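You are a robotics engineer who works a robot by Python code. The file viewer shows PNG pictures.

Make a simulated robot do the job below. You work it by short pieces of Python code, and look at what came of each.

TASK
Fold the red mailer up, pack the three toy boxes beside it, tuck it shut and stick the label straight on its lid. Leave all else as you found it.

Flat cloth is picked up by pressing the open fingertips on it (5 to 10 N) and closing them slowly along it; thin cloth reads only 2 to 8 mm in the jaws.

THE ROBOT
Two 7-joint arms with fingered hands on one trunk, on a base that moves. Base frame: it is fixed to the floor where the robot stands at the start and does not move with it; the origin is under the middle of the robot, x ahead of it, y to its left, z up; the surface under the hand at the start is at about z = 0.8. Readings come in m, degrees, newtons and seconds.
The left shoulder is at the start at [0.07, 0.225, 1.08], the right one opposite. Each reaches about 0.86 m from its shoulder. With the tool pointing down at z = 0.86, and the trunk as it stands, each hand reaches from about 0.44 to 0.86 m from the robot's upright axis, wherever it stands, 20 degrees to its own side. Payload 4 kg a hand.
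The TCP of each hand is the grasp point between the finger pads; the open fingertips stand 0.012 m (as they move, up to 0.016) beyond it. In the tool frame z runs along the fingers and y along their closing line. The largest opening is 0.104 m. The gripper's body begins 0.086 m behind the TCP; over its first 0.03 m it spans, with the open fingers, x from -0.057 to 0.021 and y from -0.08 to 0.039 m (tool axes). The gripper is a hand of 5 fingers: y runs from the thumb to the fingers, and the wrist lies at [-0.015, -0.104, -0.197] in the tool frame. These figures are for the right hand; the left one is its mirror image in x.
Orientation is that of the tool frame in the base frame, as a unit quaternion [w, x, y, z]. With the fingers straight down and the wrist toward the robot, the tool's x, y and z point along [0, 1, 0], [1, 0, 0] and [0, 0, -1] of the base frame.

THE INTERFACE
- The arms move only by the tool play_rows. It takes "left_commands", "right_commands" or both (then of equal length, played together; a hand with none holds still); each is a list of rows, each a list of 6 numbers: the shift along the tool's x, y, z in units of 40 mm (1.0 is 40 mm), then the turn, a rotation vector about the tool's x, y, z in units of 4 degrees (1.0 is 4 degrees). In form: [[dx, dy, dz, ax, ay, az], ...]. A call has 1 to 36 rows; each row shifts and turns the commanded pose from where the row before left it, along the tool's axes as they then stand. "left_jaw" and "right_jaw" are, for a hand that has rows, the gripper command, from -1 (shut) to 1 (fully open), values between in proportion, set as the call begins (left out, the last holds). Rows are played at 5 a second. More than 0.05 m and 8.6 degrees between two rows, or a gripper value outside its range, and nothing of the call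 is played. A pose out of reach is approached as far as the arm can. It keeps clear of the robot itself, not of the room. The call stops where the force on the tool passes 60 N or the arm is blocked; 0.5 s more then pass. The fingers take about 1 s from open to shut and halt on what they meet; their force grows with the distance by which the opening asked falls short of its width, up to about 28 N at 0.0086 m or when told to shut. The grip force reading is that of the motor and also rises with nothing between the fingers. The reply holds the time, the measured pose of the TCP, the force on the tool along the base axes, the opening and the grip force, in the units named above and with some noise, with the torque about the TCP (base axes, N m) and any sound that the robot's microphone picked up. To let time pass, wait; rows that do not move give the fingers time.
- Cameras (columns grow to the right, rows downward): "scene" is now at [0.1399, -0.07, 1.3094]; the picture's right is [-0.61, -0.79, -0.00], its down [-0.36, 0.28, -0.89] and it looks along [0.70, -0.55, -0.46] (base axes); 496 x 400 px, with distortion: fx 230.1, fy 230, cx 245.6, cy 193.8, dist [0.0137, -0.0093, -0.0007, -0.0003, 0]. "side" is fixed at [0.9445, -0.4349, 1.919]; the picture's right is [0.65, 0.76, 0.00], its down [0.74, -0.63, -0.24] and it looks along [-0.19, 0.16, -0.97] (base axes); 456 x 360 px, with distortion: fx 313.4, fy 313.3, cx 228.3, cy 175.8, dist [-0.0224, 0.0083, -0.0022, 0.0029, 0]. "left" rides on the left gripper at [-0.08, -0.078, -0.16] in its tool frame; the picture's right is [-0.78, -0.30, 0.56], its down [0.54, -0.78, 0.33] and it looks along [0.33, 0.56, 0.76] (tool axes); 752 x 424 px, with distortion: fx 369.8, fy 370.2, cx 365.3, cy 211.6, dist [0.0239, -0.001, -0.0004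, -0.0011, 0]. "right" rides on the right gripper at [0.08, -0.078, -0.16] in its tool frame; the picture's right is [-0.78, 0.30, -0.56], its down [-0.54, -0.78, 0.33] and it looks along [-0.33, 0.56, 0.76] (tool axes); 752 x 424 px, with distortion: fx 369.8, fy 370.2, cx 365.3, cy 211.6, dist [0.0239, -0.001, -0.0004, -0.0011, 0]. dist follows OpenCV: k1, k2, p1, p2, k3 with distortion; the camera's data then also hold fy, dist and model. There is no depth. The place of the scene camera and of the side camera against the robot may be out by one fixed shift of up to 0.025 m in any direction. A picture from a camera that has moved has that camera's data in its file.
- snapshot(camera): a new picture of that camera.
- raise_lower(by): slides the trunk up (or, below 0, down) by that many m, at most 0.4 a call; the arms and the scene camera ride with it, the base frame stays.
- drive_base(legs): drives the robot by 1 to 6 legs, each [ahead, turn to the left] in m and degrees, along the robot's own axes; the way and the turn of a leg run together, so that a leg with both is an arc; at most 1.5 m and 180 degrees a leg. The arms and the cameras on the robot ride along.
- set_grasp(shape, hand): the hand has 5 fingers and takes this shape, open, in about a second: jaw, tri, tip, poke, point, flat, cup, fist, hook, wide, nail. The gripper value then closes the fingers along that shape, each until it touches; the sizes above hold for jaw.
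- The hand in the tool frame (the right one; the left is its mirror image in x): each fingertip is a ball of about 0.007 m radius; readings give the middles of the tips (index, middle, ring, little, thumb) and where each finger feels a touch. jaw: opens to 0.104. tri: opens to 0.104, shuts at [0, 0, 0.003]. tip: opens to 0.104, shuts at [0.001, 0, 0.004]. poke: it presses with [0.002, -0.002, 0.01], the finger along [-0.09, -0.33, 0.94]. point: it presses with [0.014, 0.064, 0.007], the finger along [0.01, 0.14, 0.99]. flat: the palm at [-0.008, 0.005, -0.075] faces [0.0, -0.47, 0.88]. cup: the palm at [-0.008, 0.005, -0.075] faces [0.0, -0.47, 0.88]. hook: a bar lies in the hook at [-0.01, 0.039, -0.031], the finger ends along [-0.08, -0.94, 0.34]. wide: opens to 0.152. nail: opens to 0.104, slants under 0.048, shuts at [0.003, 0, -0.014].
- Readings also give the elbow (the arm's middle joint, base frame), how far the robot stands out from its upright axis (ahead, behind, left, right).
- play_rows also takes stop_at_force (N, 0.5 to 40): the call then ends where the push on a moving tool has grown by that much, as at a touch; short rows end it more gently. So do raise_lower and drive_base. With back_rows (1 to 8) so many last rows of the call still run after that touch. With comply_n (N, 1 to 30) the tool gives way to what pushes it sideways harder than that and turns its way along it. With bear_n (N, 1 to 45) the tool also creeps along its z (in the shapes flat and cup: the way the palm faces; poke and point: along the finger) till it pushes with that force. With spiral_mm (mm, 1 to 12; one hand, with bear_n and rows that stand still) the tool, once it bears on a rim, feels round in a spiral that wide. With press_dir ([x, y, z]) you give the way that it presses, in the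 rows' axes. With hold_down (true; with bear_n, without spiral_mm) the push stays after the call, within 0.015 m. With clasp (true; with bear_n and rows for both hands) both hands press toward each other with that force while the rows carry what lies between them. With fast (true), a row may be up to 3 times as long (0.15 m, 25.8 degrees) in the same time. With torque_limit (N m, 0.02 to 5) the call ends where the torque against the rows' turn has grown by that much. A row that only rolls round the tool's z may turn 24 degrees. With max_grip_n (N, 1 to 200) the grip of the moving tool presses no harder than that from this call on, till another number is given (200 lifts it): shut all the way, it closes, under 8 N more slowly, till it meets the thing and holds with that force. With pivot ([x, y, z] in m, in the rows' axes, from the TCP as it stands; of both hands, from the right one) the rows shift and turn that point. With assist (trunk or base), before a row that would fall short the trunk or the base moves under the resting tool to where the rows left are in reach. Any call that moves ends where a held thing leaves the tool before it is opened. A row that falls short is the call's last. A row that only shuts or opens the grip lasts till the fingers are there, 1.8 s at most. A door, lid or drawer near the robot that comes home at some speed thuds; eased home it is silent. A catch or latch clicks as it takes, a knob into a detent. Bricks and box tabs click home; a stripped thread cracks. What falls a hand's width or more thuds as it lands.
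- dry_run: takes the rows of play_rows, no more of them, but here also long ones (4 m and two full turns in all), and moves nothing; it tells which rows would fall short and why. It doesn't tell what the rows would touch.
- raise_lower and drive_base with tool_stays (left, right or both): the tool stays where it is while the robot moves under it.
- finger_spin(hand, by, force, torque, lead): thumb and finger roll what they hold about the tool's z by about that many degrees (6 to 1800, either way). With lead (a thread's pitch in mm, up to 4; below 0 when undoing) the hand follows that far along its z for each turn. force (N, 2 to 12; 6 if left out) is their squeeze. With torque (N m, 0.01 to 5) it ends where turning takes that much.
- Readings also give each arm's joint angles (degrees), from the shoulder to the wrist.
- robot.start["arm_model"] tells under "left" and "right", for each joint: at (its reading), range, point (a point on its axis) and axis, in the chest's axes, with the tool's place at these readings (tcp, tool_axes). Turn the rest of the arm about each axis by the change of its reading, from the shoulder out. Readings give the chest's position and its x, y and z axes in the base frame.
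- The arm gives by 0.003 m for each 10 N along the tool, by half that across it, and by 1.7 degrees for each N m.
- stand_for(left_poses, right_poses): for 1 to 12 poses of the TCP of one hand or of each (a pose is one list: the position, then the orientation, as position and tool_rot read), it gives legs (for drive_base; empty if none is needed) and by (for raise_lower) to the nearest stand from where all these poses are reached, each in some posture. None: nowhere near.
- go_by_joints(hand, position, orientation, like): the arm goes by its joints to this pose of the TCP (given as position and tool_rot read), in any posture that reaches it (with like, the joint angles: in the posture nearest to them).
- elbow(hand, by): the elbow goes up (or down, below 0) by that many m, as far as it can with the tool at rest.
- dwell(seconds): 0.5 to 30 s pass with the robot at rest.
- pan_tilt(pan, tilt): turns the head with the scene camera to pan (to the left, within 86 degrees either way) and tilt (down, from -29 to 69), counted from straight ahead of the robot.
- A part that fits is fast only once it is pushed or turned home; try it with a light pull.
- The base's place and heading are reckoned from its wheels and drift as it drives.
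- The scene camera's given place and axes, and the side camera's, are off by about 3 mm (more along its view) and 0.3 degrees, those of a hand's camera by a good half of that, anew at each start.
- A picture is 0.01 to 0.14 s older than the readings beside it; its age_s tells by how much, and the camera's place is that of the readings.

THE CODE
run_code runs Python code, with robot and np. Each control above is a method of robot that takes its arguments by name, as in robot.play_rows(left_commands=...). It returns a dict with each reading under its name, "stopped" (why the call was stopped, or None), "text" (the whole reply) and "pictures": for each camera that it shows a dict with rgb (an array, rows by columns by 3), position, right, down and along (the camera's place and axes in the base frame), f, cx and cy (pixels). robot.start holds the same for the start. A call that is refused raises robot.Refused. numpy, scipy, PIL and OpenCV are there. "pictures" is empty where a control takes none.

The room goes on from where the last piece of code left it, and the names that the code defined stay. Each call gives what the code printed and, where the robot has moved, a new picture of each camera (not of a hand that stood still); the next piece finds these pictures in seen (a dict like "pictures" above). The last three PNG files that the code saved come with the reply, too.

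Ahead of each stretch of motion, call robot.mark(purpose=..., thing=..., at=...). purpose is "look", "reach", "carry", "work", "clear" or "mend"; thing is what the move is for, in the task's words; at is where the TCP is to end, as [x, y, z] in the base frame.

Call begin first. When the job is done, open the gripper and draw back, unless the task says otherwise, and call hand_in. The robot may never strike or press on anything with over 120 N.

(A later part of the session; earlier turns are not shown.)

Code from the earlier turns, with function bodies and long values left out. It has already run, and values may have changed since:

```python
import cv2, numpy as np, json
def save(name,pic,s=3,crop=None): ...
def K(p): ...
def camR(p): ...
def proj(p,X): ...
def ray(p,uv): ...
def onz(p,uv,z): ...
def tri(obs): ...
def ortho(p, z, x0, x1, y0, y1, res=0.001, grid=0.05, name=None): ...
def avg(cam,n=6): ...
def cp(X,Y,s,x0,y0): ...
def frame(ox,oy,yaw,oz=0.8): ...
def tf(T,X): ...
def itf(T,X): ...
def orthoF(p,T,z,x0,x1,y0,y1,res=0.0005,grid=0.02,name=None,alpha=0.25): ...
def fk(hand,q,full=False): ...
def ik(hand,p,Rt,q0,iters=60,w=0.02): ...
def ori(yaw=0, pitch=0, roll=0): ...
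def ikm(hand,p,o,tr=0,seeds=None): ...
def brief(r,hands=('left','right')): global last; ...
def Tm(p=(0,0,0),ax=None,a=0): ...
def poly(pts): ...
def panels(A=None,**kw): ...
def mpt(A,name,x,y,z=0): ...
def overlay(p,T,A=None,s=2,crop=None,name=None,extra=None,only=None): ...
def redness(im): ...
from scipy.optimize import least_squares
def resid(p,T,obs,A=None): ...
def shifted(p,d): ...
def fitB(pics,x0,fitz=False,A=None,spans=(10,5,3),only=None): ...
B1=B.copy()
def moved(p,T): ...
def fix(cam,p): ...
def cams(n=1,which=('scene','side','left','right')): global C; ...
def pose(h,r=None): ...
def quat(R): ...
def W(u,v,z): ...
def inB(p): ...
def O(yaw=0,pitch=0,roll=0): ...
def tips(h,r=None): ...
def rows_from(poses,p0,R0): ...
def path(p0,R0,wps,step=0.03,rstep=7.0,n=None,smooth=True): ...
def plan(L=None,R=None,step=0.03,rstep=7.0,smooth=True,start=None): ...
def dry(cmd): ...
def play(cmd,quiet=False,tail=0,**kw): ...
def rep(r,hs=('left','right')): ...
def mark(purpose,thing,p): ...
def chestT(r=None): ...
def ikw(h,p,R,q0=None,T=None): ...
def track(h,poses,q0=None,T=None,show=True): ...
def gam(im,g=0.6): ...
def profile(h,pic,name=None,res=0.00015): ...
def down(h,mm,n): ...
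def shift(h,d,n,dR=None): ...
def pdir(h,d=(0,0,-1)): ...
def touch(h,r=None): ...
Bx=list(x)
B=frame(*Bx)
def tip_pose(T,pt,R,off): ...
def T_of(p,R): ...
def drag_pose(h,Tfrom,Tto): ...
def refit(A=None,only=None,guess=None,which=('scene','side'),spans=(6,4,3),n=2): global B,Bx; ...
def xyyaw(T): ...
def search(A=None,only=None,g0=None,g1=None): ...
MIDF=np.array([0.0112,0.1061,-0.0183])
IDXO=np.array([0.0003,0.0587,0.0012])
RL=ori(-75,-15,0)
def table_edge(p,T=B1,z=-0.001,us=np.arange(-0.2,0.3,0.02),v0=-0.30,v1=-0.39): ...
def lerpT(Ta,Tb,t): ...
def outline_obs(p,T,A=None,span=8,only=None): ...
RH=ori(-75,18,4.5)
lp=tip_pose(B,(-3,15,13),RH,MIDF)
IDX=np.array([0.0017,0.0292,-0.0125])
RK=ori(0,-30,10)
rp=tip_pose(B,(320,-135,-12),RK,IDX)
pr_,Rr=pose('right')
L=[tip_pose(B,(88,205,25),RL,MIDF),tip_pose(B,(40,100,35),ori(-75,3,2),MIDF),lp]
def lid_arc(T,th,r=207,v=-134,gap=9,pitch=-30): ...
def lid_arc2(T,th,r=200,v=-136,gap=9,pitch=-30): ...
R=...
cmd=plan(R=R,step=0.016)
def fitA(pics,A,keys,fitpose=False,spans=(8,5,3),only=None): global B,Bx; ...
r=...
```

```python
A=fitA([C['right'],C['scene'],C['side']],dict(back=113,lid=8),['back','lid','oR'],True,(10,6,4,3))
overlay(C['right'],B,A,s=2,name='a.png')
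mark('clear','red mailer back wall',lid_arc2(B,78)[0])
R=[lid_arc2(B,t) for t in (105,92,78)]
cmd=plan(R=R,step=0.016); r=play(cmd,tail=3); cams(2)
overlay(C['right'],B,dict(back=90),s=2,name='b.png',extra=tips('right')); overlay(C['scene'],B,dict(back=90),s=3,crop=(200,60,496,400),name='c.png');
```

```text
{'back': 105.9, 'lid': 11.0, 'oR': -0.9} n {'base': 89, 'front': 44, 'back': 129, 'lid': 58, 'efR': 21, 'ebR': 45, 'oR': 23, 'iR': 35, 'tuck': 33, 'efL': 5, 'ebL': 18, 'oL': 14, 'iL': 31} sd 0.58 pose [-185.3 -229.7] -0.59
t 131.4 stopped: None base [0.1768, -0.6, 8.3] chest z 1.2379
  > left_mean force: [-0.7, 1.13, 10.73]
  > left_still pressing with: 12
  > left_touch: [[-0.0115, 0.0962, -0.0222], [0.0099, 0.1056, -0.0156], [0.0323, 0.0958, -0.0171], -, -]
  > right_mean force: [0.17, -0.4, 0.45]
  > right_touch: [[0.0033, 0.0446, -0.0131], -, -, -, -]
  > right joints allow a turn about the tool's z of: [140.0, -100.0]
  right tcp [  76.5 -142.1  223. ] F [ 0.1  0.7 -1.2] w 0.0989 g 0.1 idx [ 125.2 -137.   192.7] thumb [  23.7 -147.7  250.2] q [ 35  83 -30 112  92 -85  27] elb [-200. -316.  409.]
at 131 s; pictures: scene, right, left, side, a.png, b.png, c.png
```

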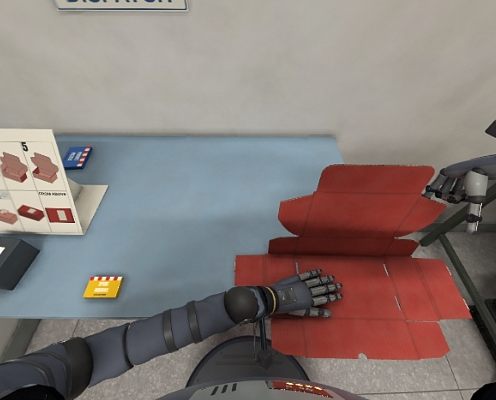

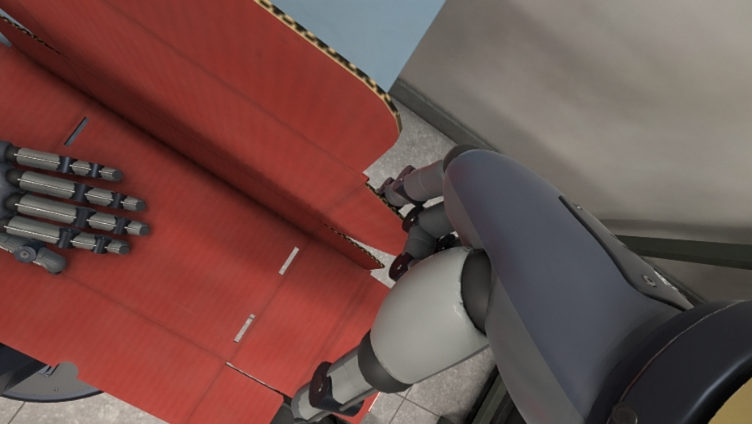

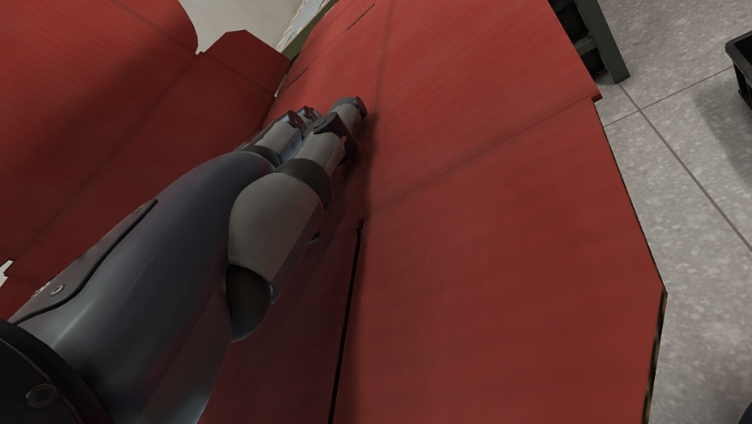

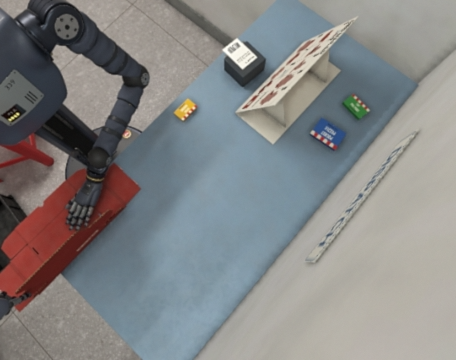

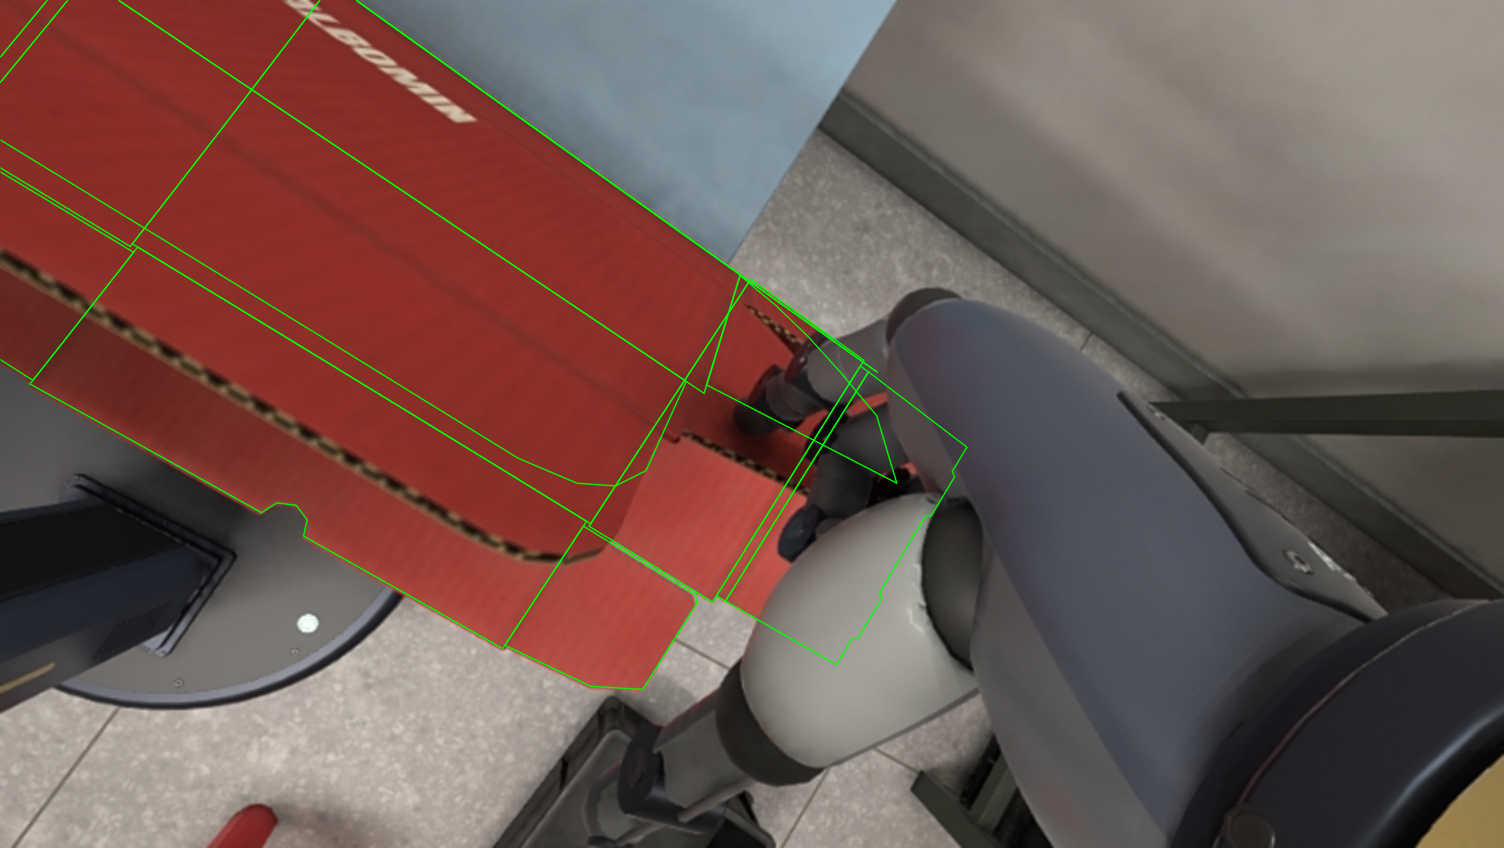

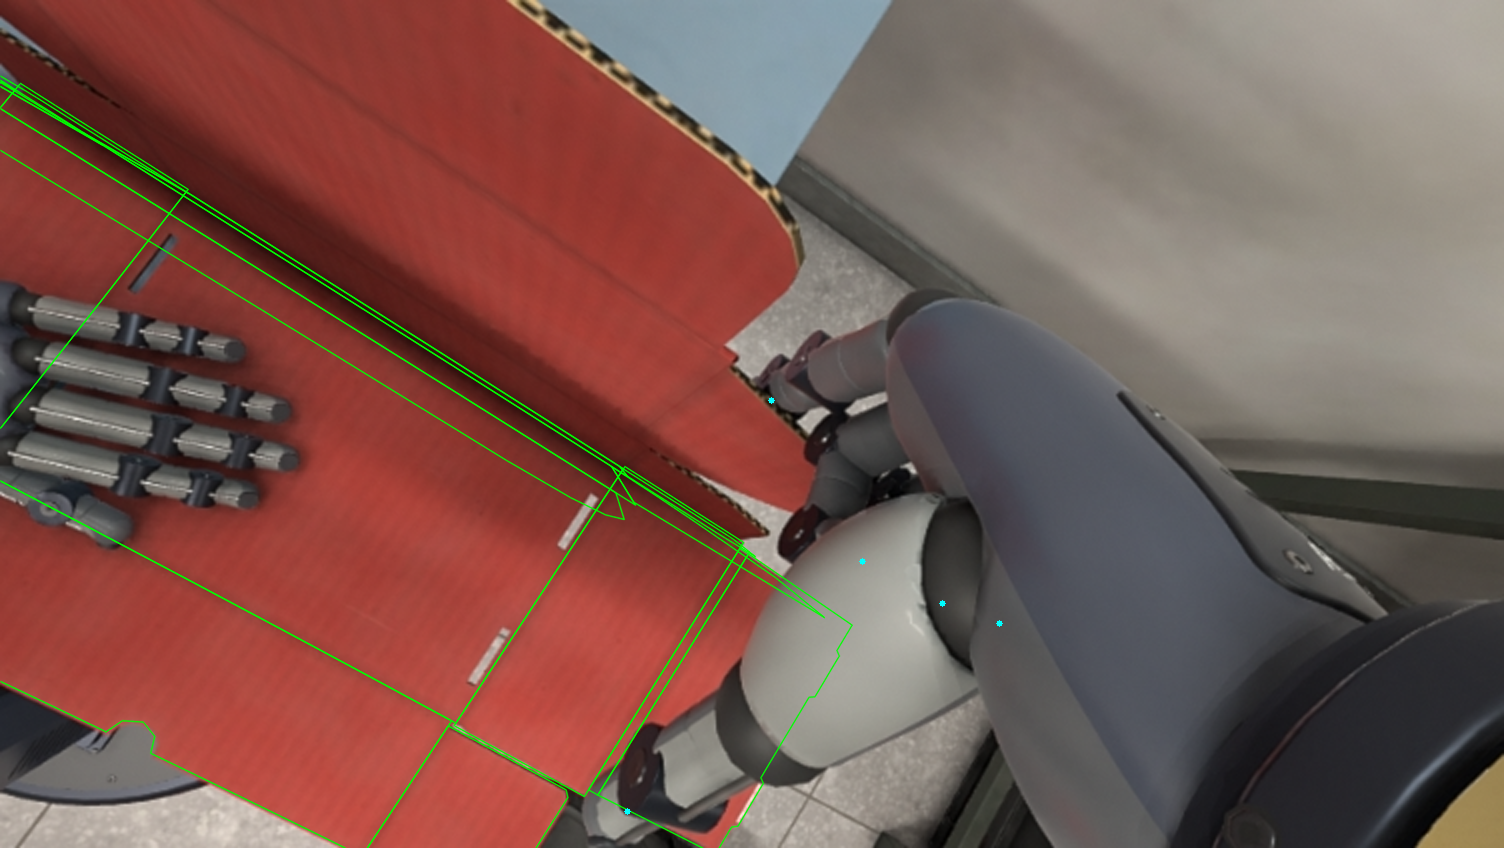

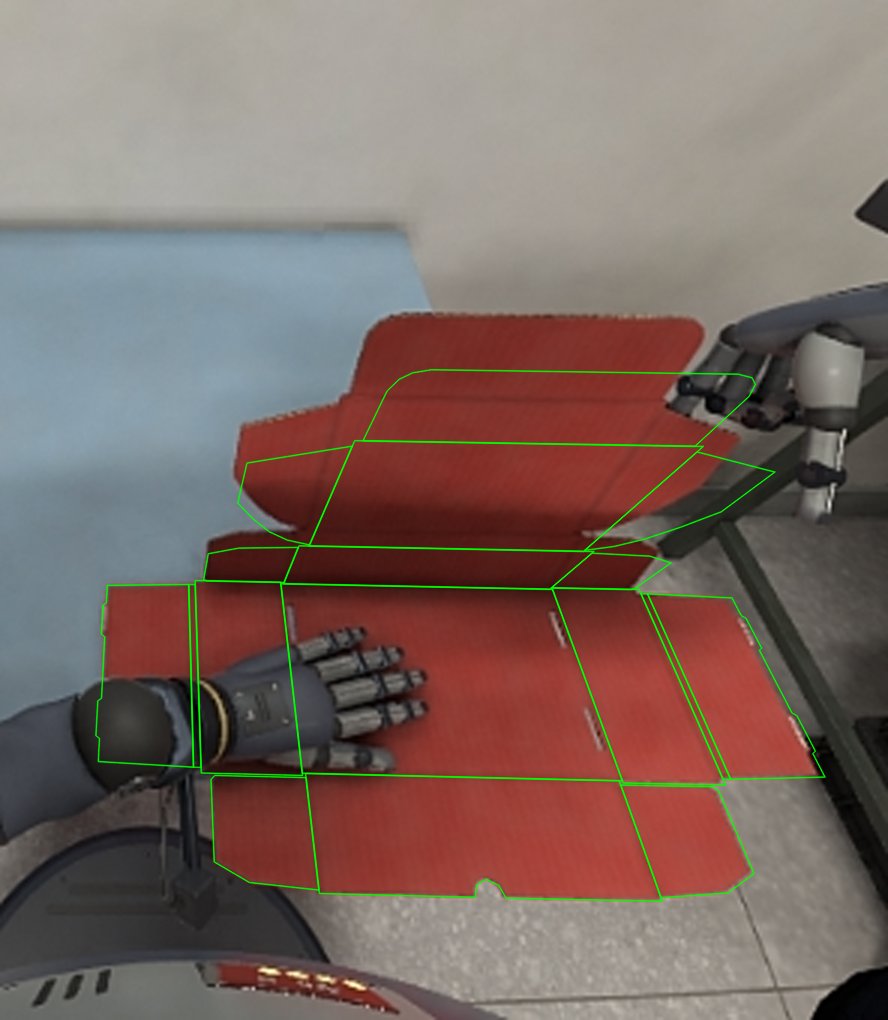

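```python
cams(4)
A=fitA([C['right'],C['scene'],C['left']],dict(back=78,lid=0),['back','lid','tuck'],True,(6,4,3))
overlay(C['right'],B,A,s=2,name='a.png');overlay(C['left'],B,A,s=2,name='b.png'); overlay(C['scene'],B,A,s=4,crop=(220,140,496,380),name='c.png');
print([inB(t).tolist() for t in tips('right')])
```

```text
{'back': 78.9, 'lid': 1.4, 'tuck': 3.5} n {'base': 8, 'front': 31, 'ebR': 23, 'oR': 5, 'iR': 27, 'lid': 1, 'tuck': 30, 'oL': 4, 'iL': 14, 'efR': 12, 'efL': 5} sd 0.55 pose [-184.6 -227.7] -0.74
[[124.8, -138.7, 192.7], [95.7, -160.1, 263.5], [97.3, -177.5, 269.4], [100.1, -188.7, 272.7], [23.4, -149.7, 250.2]]
at 131 s; pictures: a.png, b.png, c.png
```

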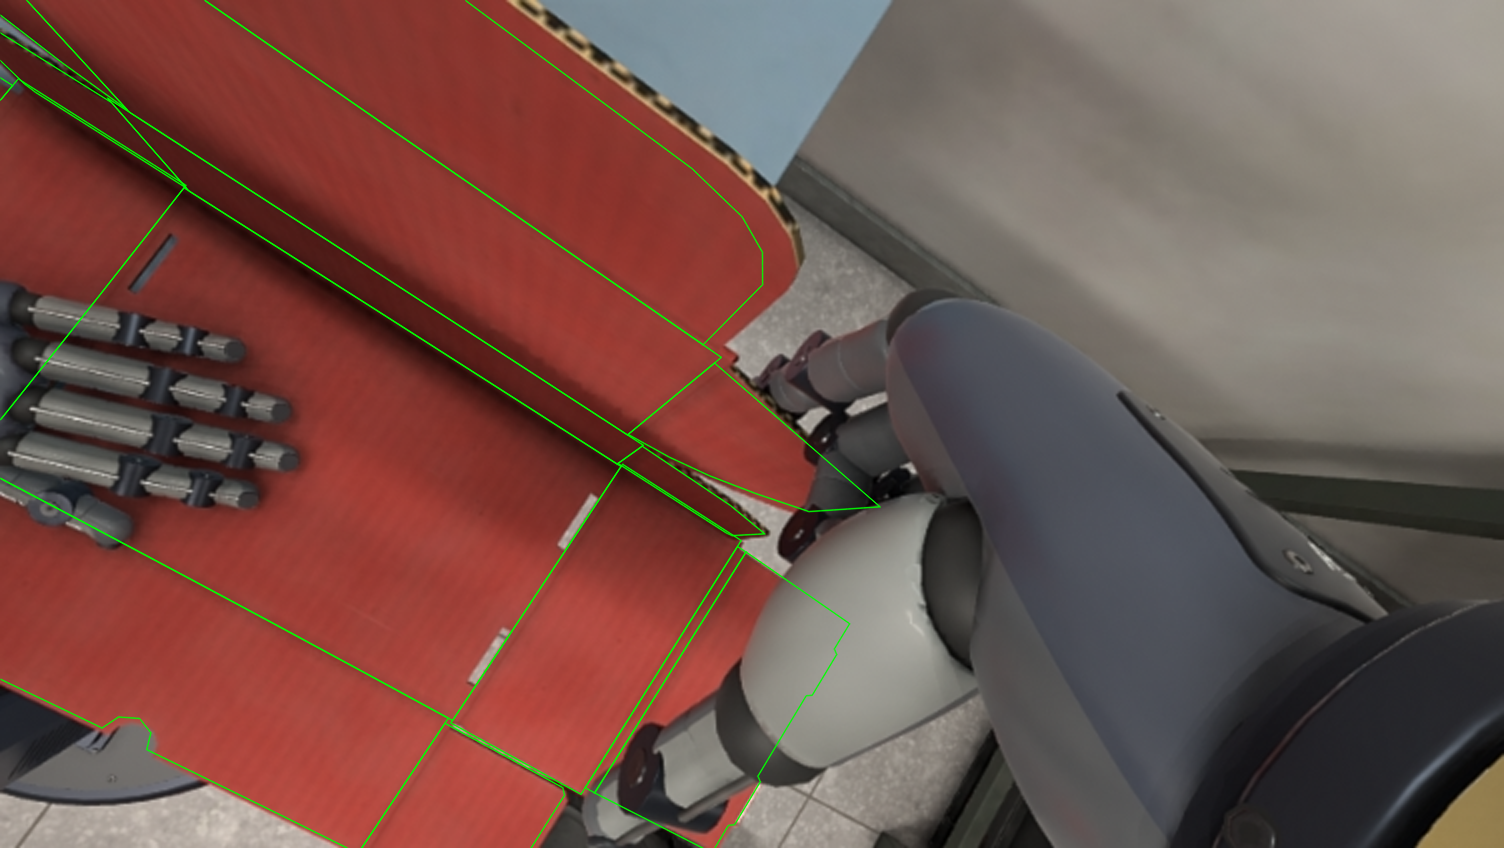

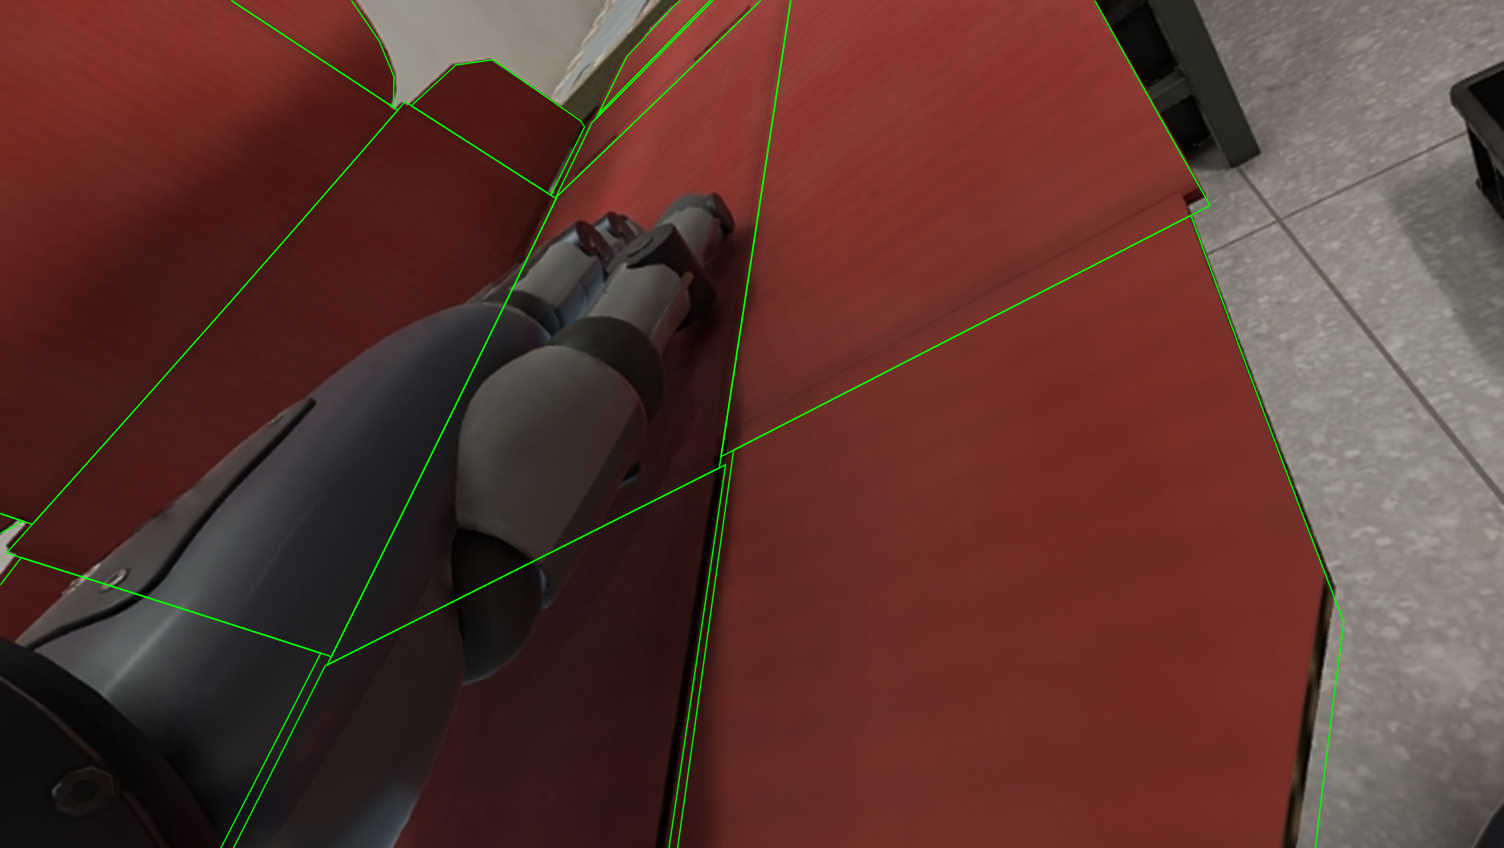

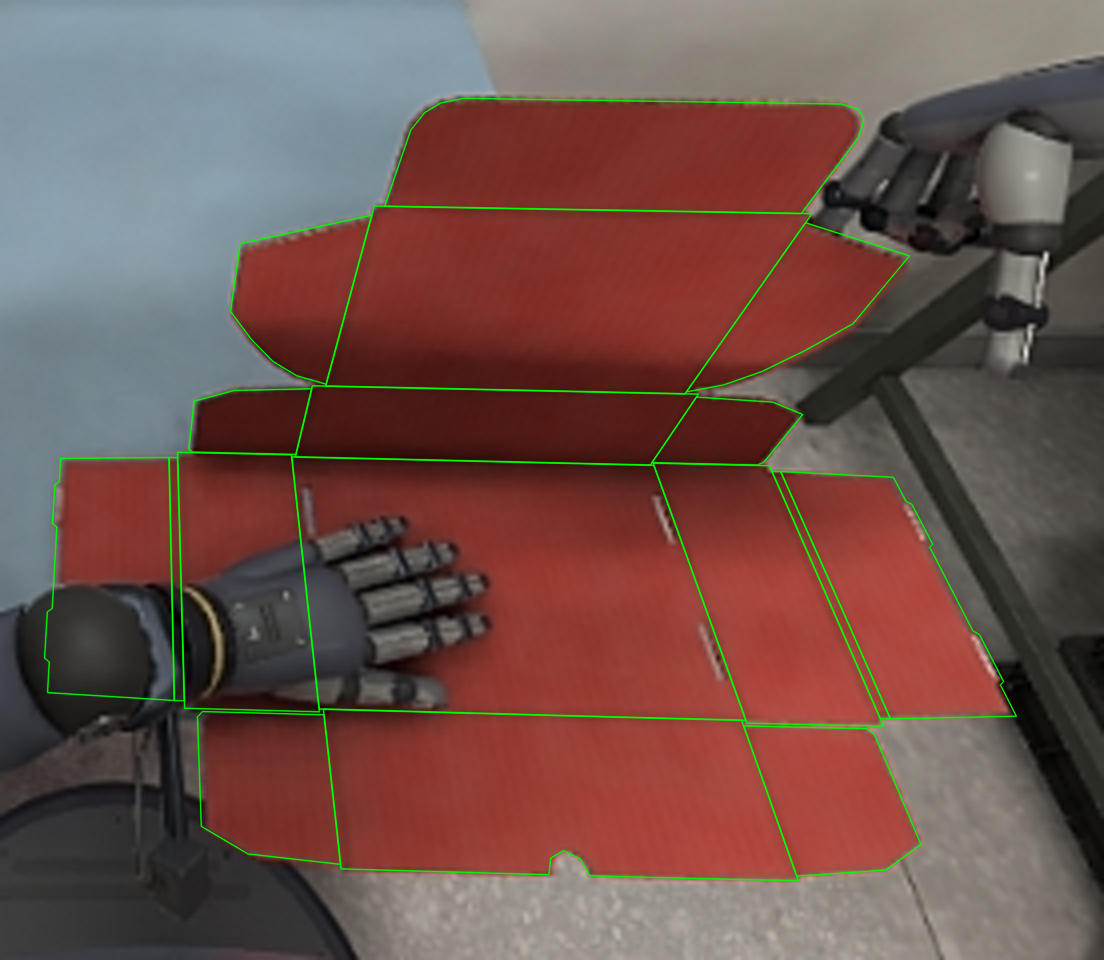

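```python
def lid_arc2(T,th,r=200,v=-137,gap=9,pitch=-30):
    t=np.radians(th); return tip_pose(T,(79+r*np.cos(t)+gap*np.sin(t),v,1+r*np.sin(t)-gap*np.cos(t)),ori(0,pitch,10),IDXO)
mark('work','red mailer back wall',lid_arc2(B,135)[0])
R=[lid_arc2(B,t,r,pitch=p) for t,r,p in ((90,200,-30),(105,198,-32),(120,195,-35),(135,192,-38))]
cmd=plan(R=R,step=0.02); r=dry(cmd)
if 'fall short' not in r['text']:
    r=play(cmd,tail=3); cams(1); Cover=dict(C)
    overlay(C['right'],B,dict(back=134,lid=5),s=2,name='a.png',extra=tips('right')); overlay(C['left'],B,dict(back=134,lid=5),s=2,name='b.png');
```

```text
dry 10 : every row is in reach
right fingertips at the last pose, as now bent (base frame): [[0.496, -0.932, 0.945], [0.48, -0.956, 1.019], [0.485, -0.973, 1.024], [0.489, -0.984, 1.028], [0.406, -0.955, 1.016]]
t 134.4 stopped: None base [0.1768, -0.6, 8.2] chest z 1.2375
  > left_mean force: [-0.2, -0.55, 12.5]
  > left_still pressing with: 12
  > left_touch: [[-0.0122, 0.0941, -0.0198], [0.0103, 0.1035, -0.0141], -, -, -]
  > right_mean force: [0.5, 0.17, 0.37]
  > right_touch: [[0.0002, 0.0568, 0.009], -, -, -, -]
  > right joints allow a turn about the tool's z of: [60.0, -130.0]
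  right tcp [ -97.2 -142.5  180. ] F [ 1.   0.5 -0.1] w 0.099 g 0.2 idx [ -53.4 -136.7  143.2] thumb [-145.6 -148.9  214.3] q [ 32 117 -58 135 103 -56  20] elb [-302. -297.  553.]
at 134 s; pictures: scene, right, left, side, a.png, b.png
```

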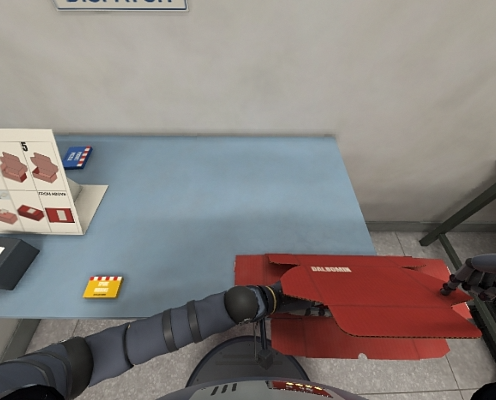

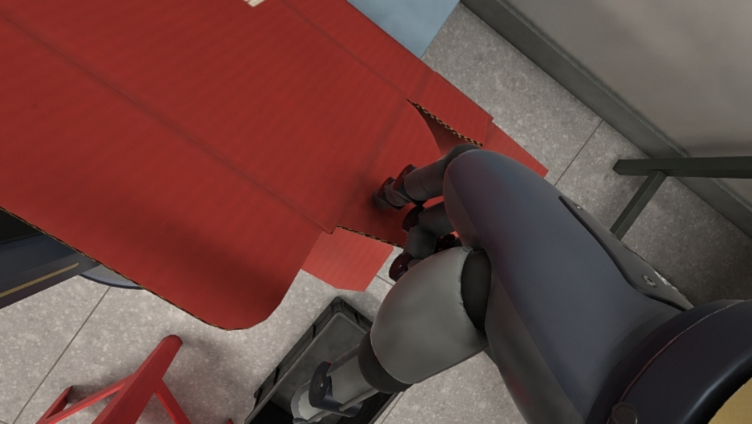

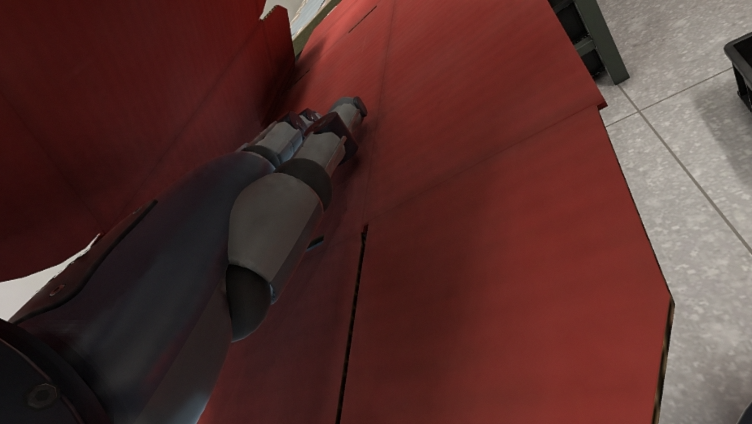

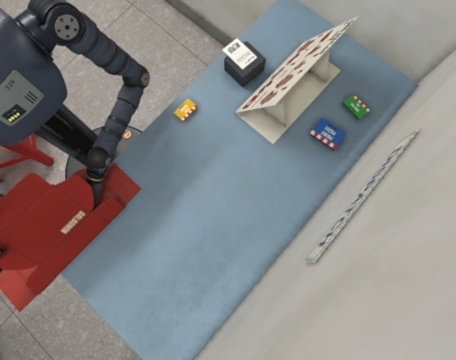

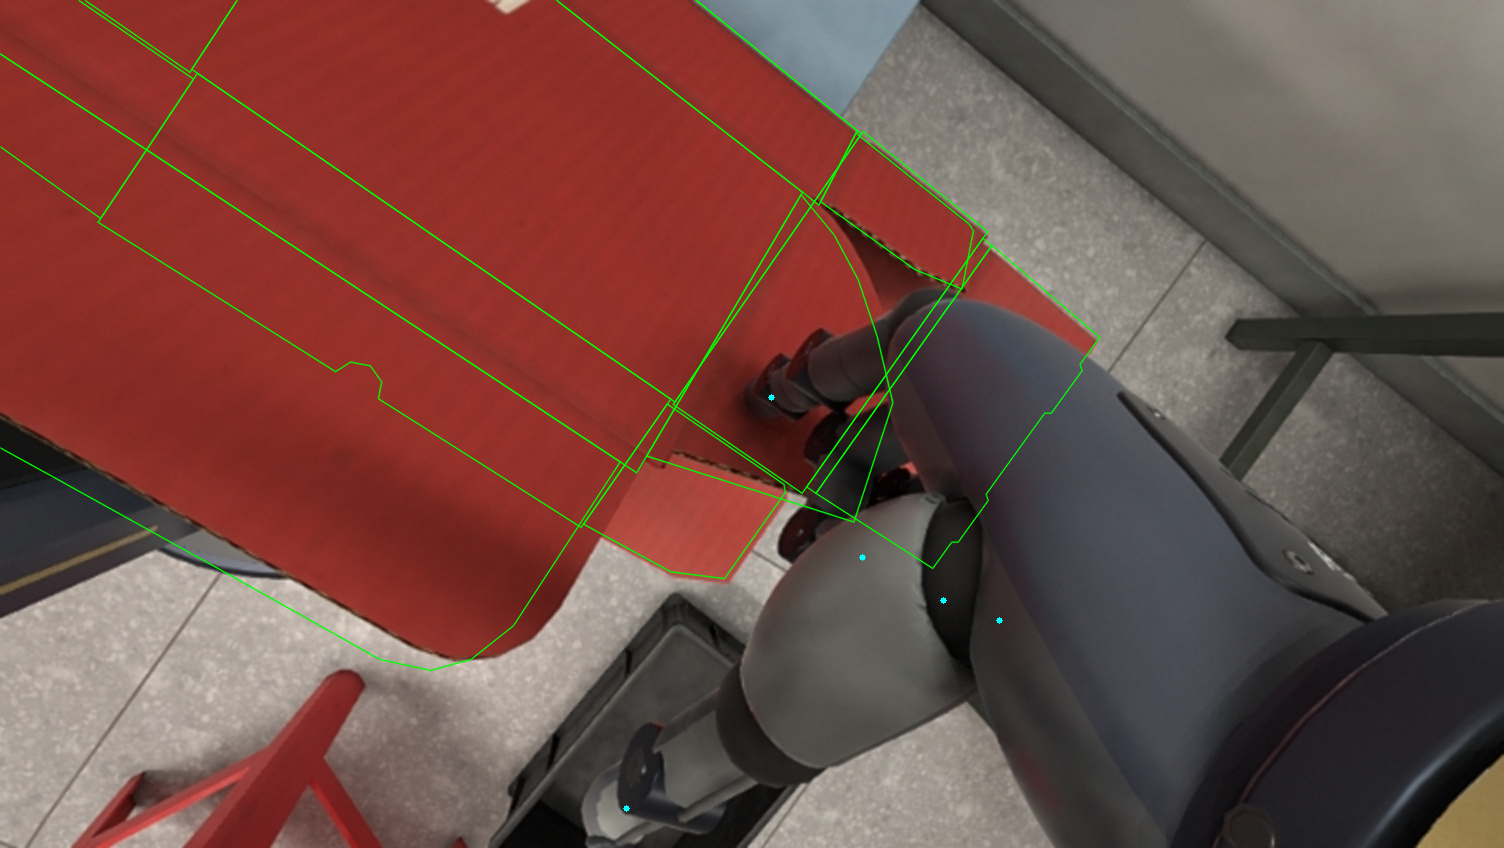

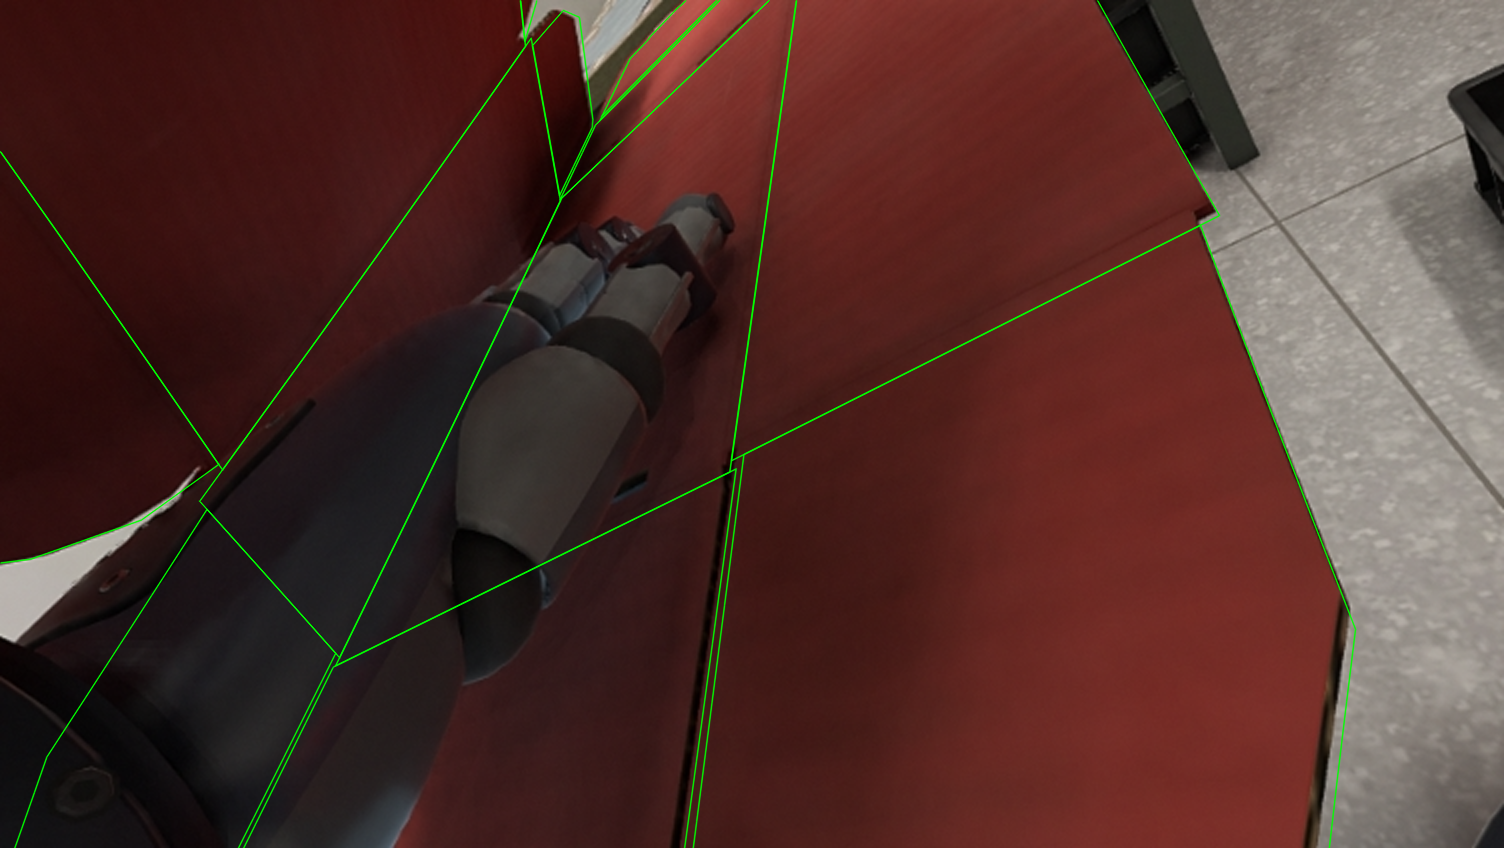

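```python
mark('clear','red mailer back wall',lid_arc2(B,76)[0])
R=[lid_arc2(B,t,r,pitch=p) for t,r,p in ((120,195,-35),(105,198,-32),(90,200,-30),(76,200,-30))]
r=play(plan(R=R,step=0.02),tail=3); cams(2)
for g in (78,84,90):
    try: A=fitA([C['scene'],C['left']],dict(back=g,lid=0),['back','lid'],False,(6,4,3),only=['back','lid','tuck','ebL','ebR'])
    except Exception as e: print(e)
overlay(C['scene'],B,A,s=4,crop=(220,140,496,380),name='c.png');
```

```text
t 137.3 stopped: None base [0.1768, -0.6, 8.2] chest z 1.2375
  > left_mean force: [-0.45, -0.4, 11.51]
  > left_still pressing with: 12
  > left_touch: [[-0.0113, 0.0941, -0.0198], [0.0102, 0.1045, -0.0158], -, -, -]
  > right_mean force: [0.58, -0.07, -0.2]
  > right joints allow a turn about the tool's z of: [140.0, -100.0]
  right tcp [  87.4 -142.5  223.1] F [0.4 0.2 0.2] w 0.0977 g 0.0 idx [ 134.7 -137.1  192.6] thumb [  34.7 -148.3  250.6] q [ 36  79 -29 110  90 -89  27] elb [-185. -312.  390.]
{'back': 77.0, 'lid': 1.8} n {'lid': 1, 'tuck': 26, 'ebL': 4, 'ebR': 17} sd 0.53 pose [-184.6 -227.7] -0.74
{'back': 76.7, 'lid': 2.2} n {'lid': 1, 'tuck': 26, 'ebL': 4, 'ebR': 15} sd 0.43 pose [-184.6 -227.7] -0.74
{'back': 91.8, 'lid': -2.2} n {'lid': 4} sd 0.49 pose [-184.6 -227.7] -0.74
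at 142 s; pictures: scene, right, left, side, c.png
```

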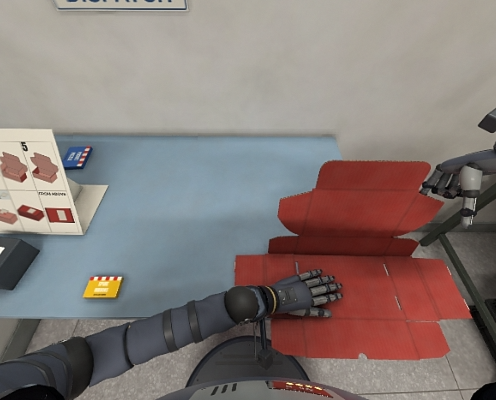

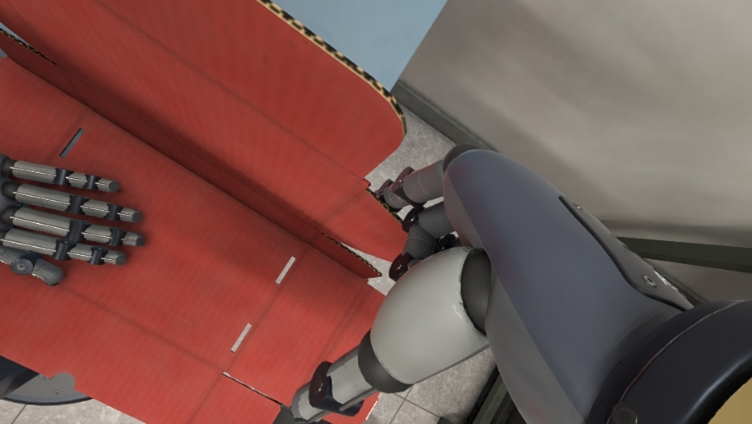

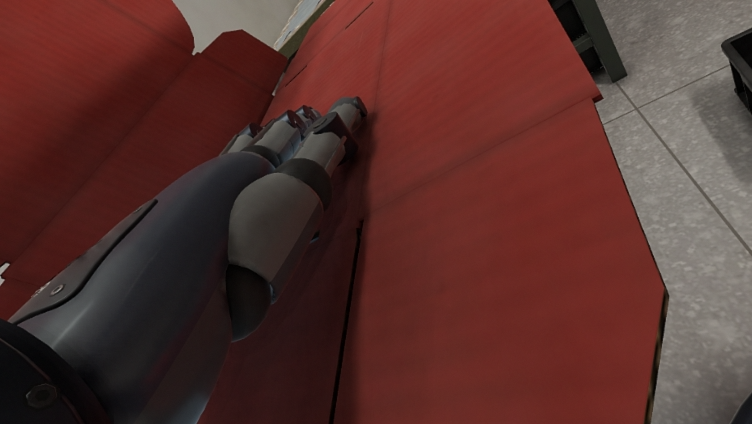

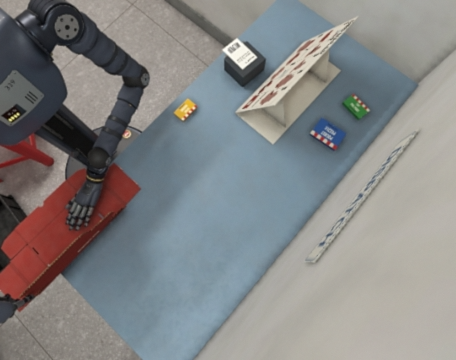

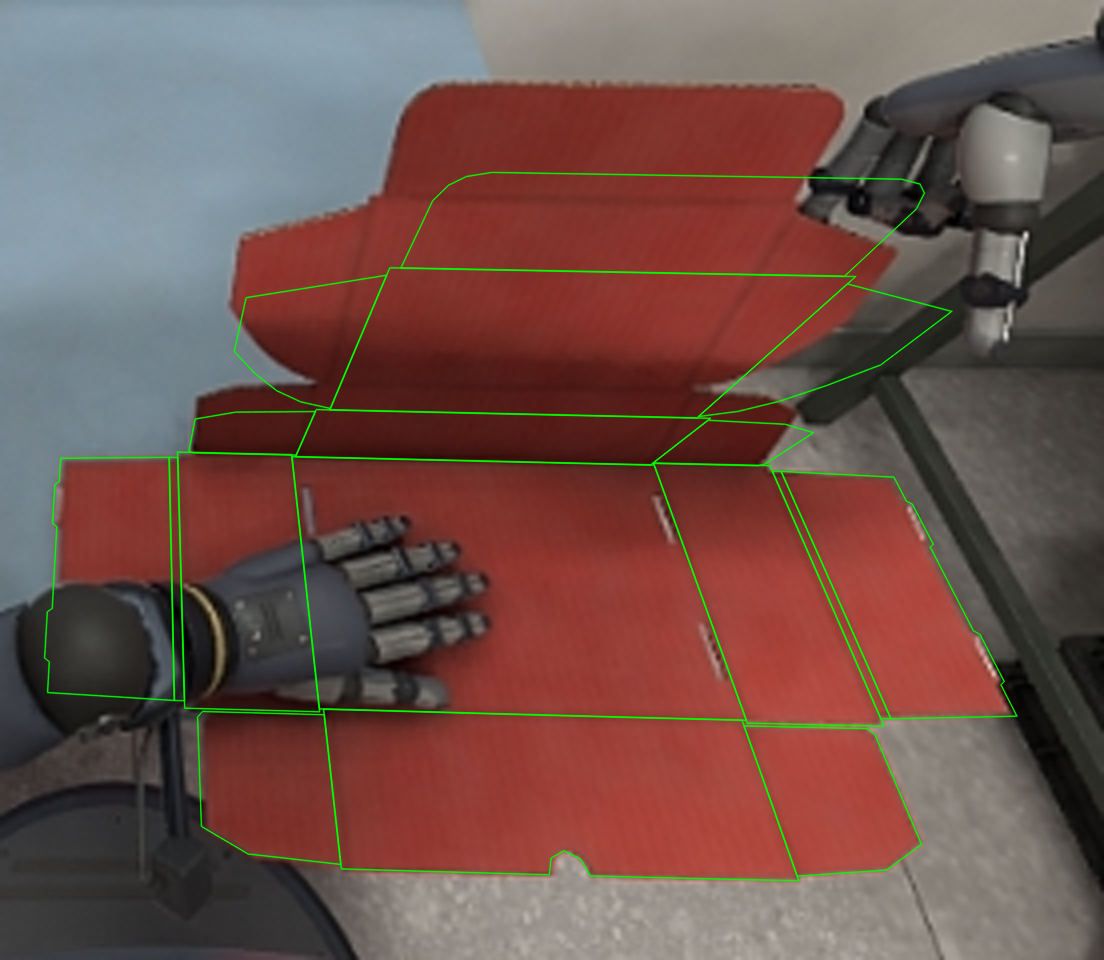

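```python
mark('look','red mailer back wall',lid_arc2(B,56)[0])
R=[lid_arc2(B,t,r,pitch=p) for t,r,p in ((66,202,-30),(56,204,-30))]
r=play(plan(R=R,step=0.016),tail=3); cams(2)
best=None
for g in (58,64,70,76):
    try: A=fitA([C['scene'],C['left']],dict(back=g,lid=0),['back','lid'],False,(6,4,3),only=['back','lid','tuck','ebL','ebR'])
    except Exception as e: print(e)
```

```text
t 145.3 stopped: None base [0.1768, -0.6, 8.2] chest z 1.2375
  > left_mean force: [-0.25, 0.73, 12.46]
  > left_still pressing with: 12
  > left_touch: [[-0.0119, 0.0948, -0.0201], [0.0103, 0.104, -0.0146], -, -, -]
  > right_mean force: [0.15, -0.29, 0.16]
  > right joints allow a turn about the tool's z of: [130.0, -90.0]
  right tcp [ 150.9 -144.1  194.9] F [0.5 0.1 0.9] w 0.0976 g 0.0 idx [ 198.6 -139.2  164.9] thumb [  98.  -149.3  221.8] q [ 43  66 -33  96  80 -94  22] elb [-130. -285.  340.]
{'back': 60.6, 'lid': 3.6} n {'tuck': 26, 'ebL': 10, 'ebR': 17} sd 0.62 pose [-184.6 -227.7] -0.74
{'back': 60.7, 'lid': 3.6} n {'tuck': 26, 'ebL': 10, 'ebR': 17, 'lid': 1} sd 0.61 pose [-184.6 -227.7] -0.74
{'back': 61.6, 'lid': 2.3} n {'lid': 1, 'tuck': 26, 'ebL': 9, 'ebR': 12} sd 0.61 pose [-184.6 -227.7] -0.74
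{'back': 74.9, 'lid': 2.3} n {'ebL': 5, 'ebR': 2, 'back': 1, 'lid': 2} sd 0.69 pose [-184.6 -227.7] -0.74
at 150 s; pictures: scene, right, side
```

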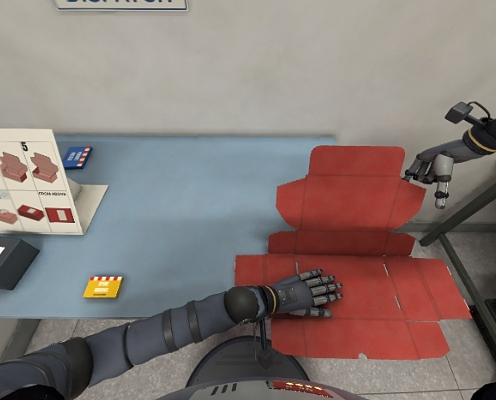

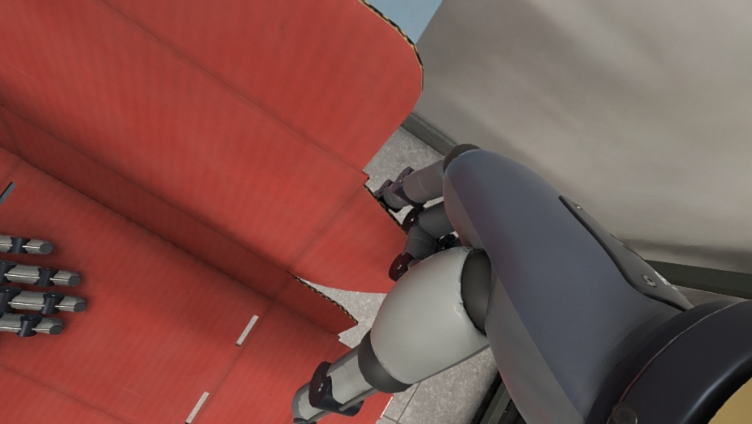

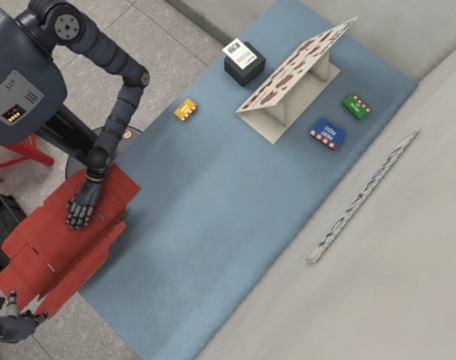

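```python
A=fitA([C['scene'],C['left'],C['side']],dict(back=60,lid=2),['back','lid','tuck'],False,(5,4,3),only=['back','lid','tuck','ebL','ebR'])
overlay(C['right'],B,A,s=2,name='a.png',extra=tips('right'));overlay(C['left'],B,A,s=2,name='b.png',extra=tips('right')); overlay(C['scene'],B,A,s=5,crop=(250,120,496,300),name='c.png',extra=tips('right'));
Tl=B@panels(A)['lid'][0]; print('index tip in lid frame',itf(Tl,tips('right')[0])*1000)
```

```text
{'back': 60.7, 'lid': -3.2, 'tuck': 15.3} n {'lid': 1, 'tuck': 30, 'ebL': 14, 'ebR': 17} sd 0.41 pose [-184.6 -227.7] -0.74
index tip in lid frame [ 124.11659698 -139.21403942  -17.2284887 ]
at 150 s; pictures: a.png, b.png, c.png
```

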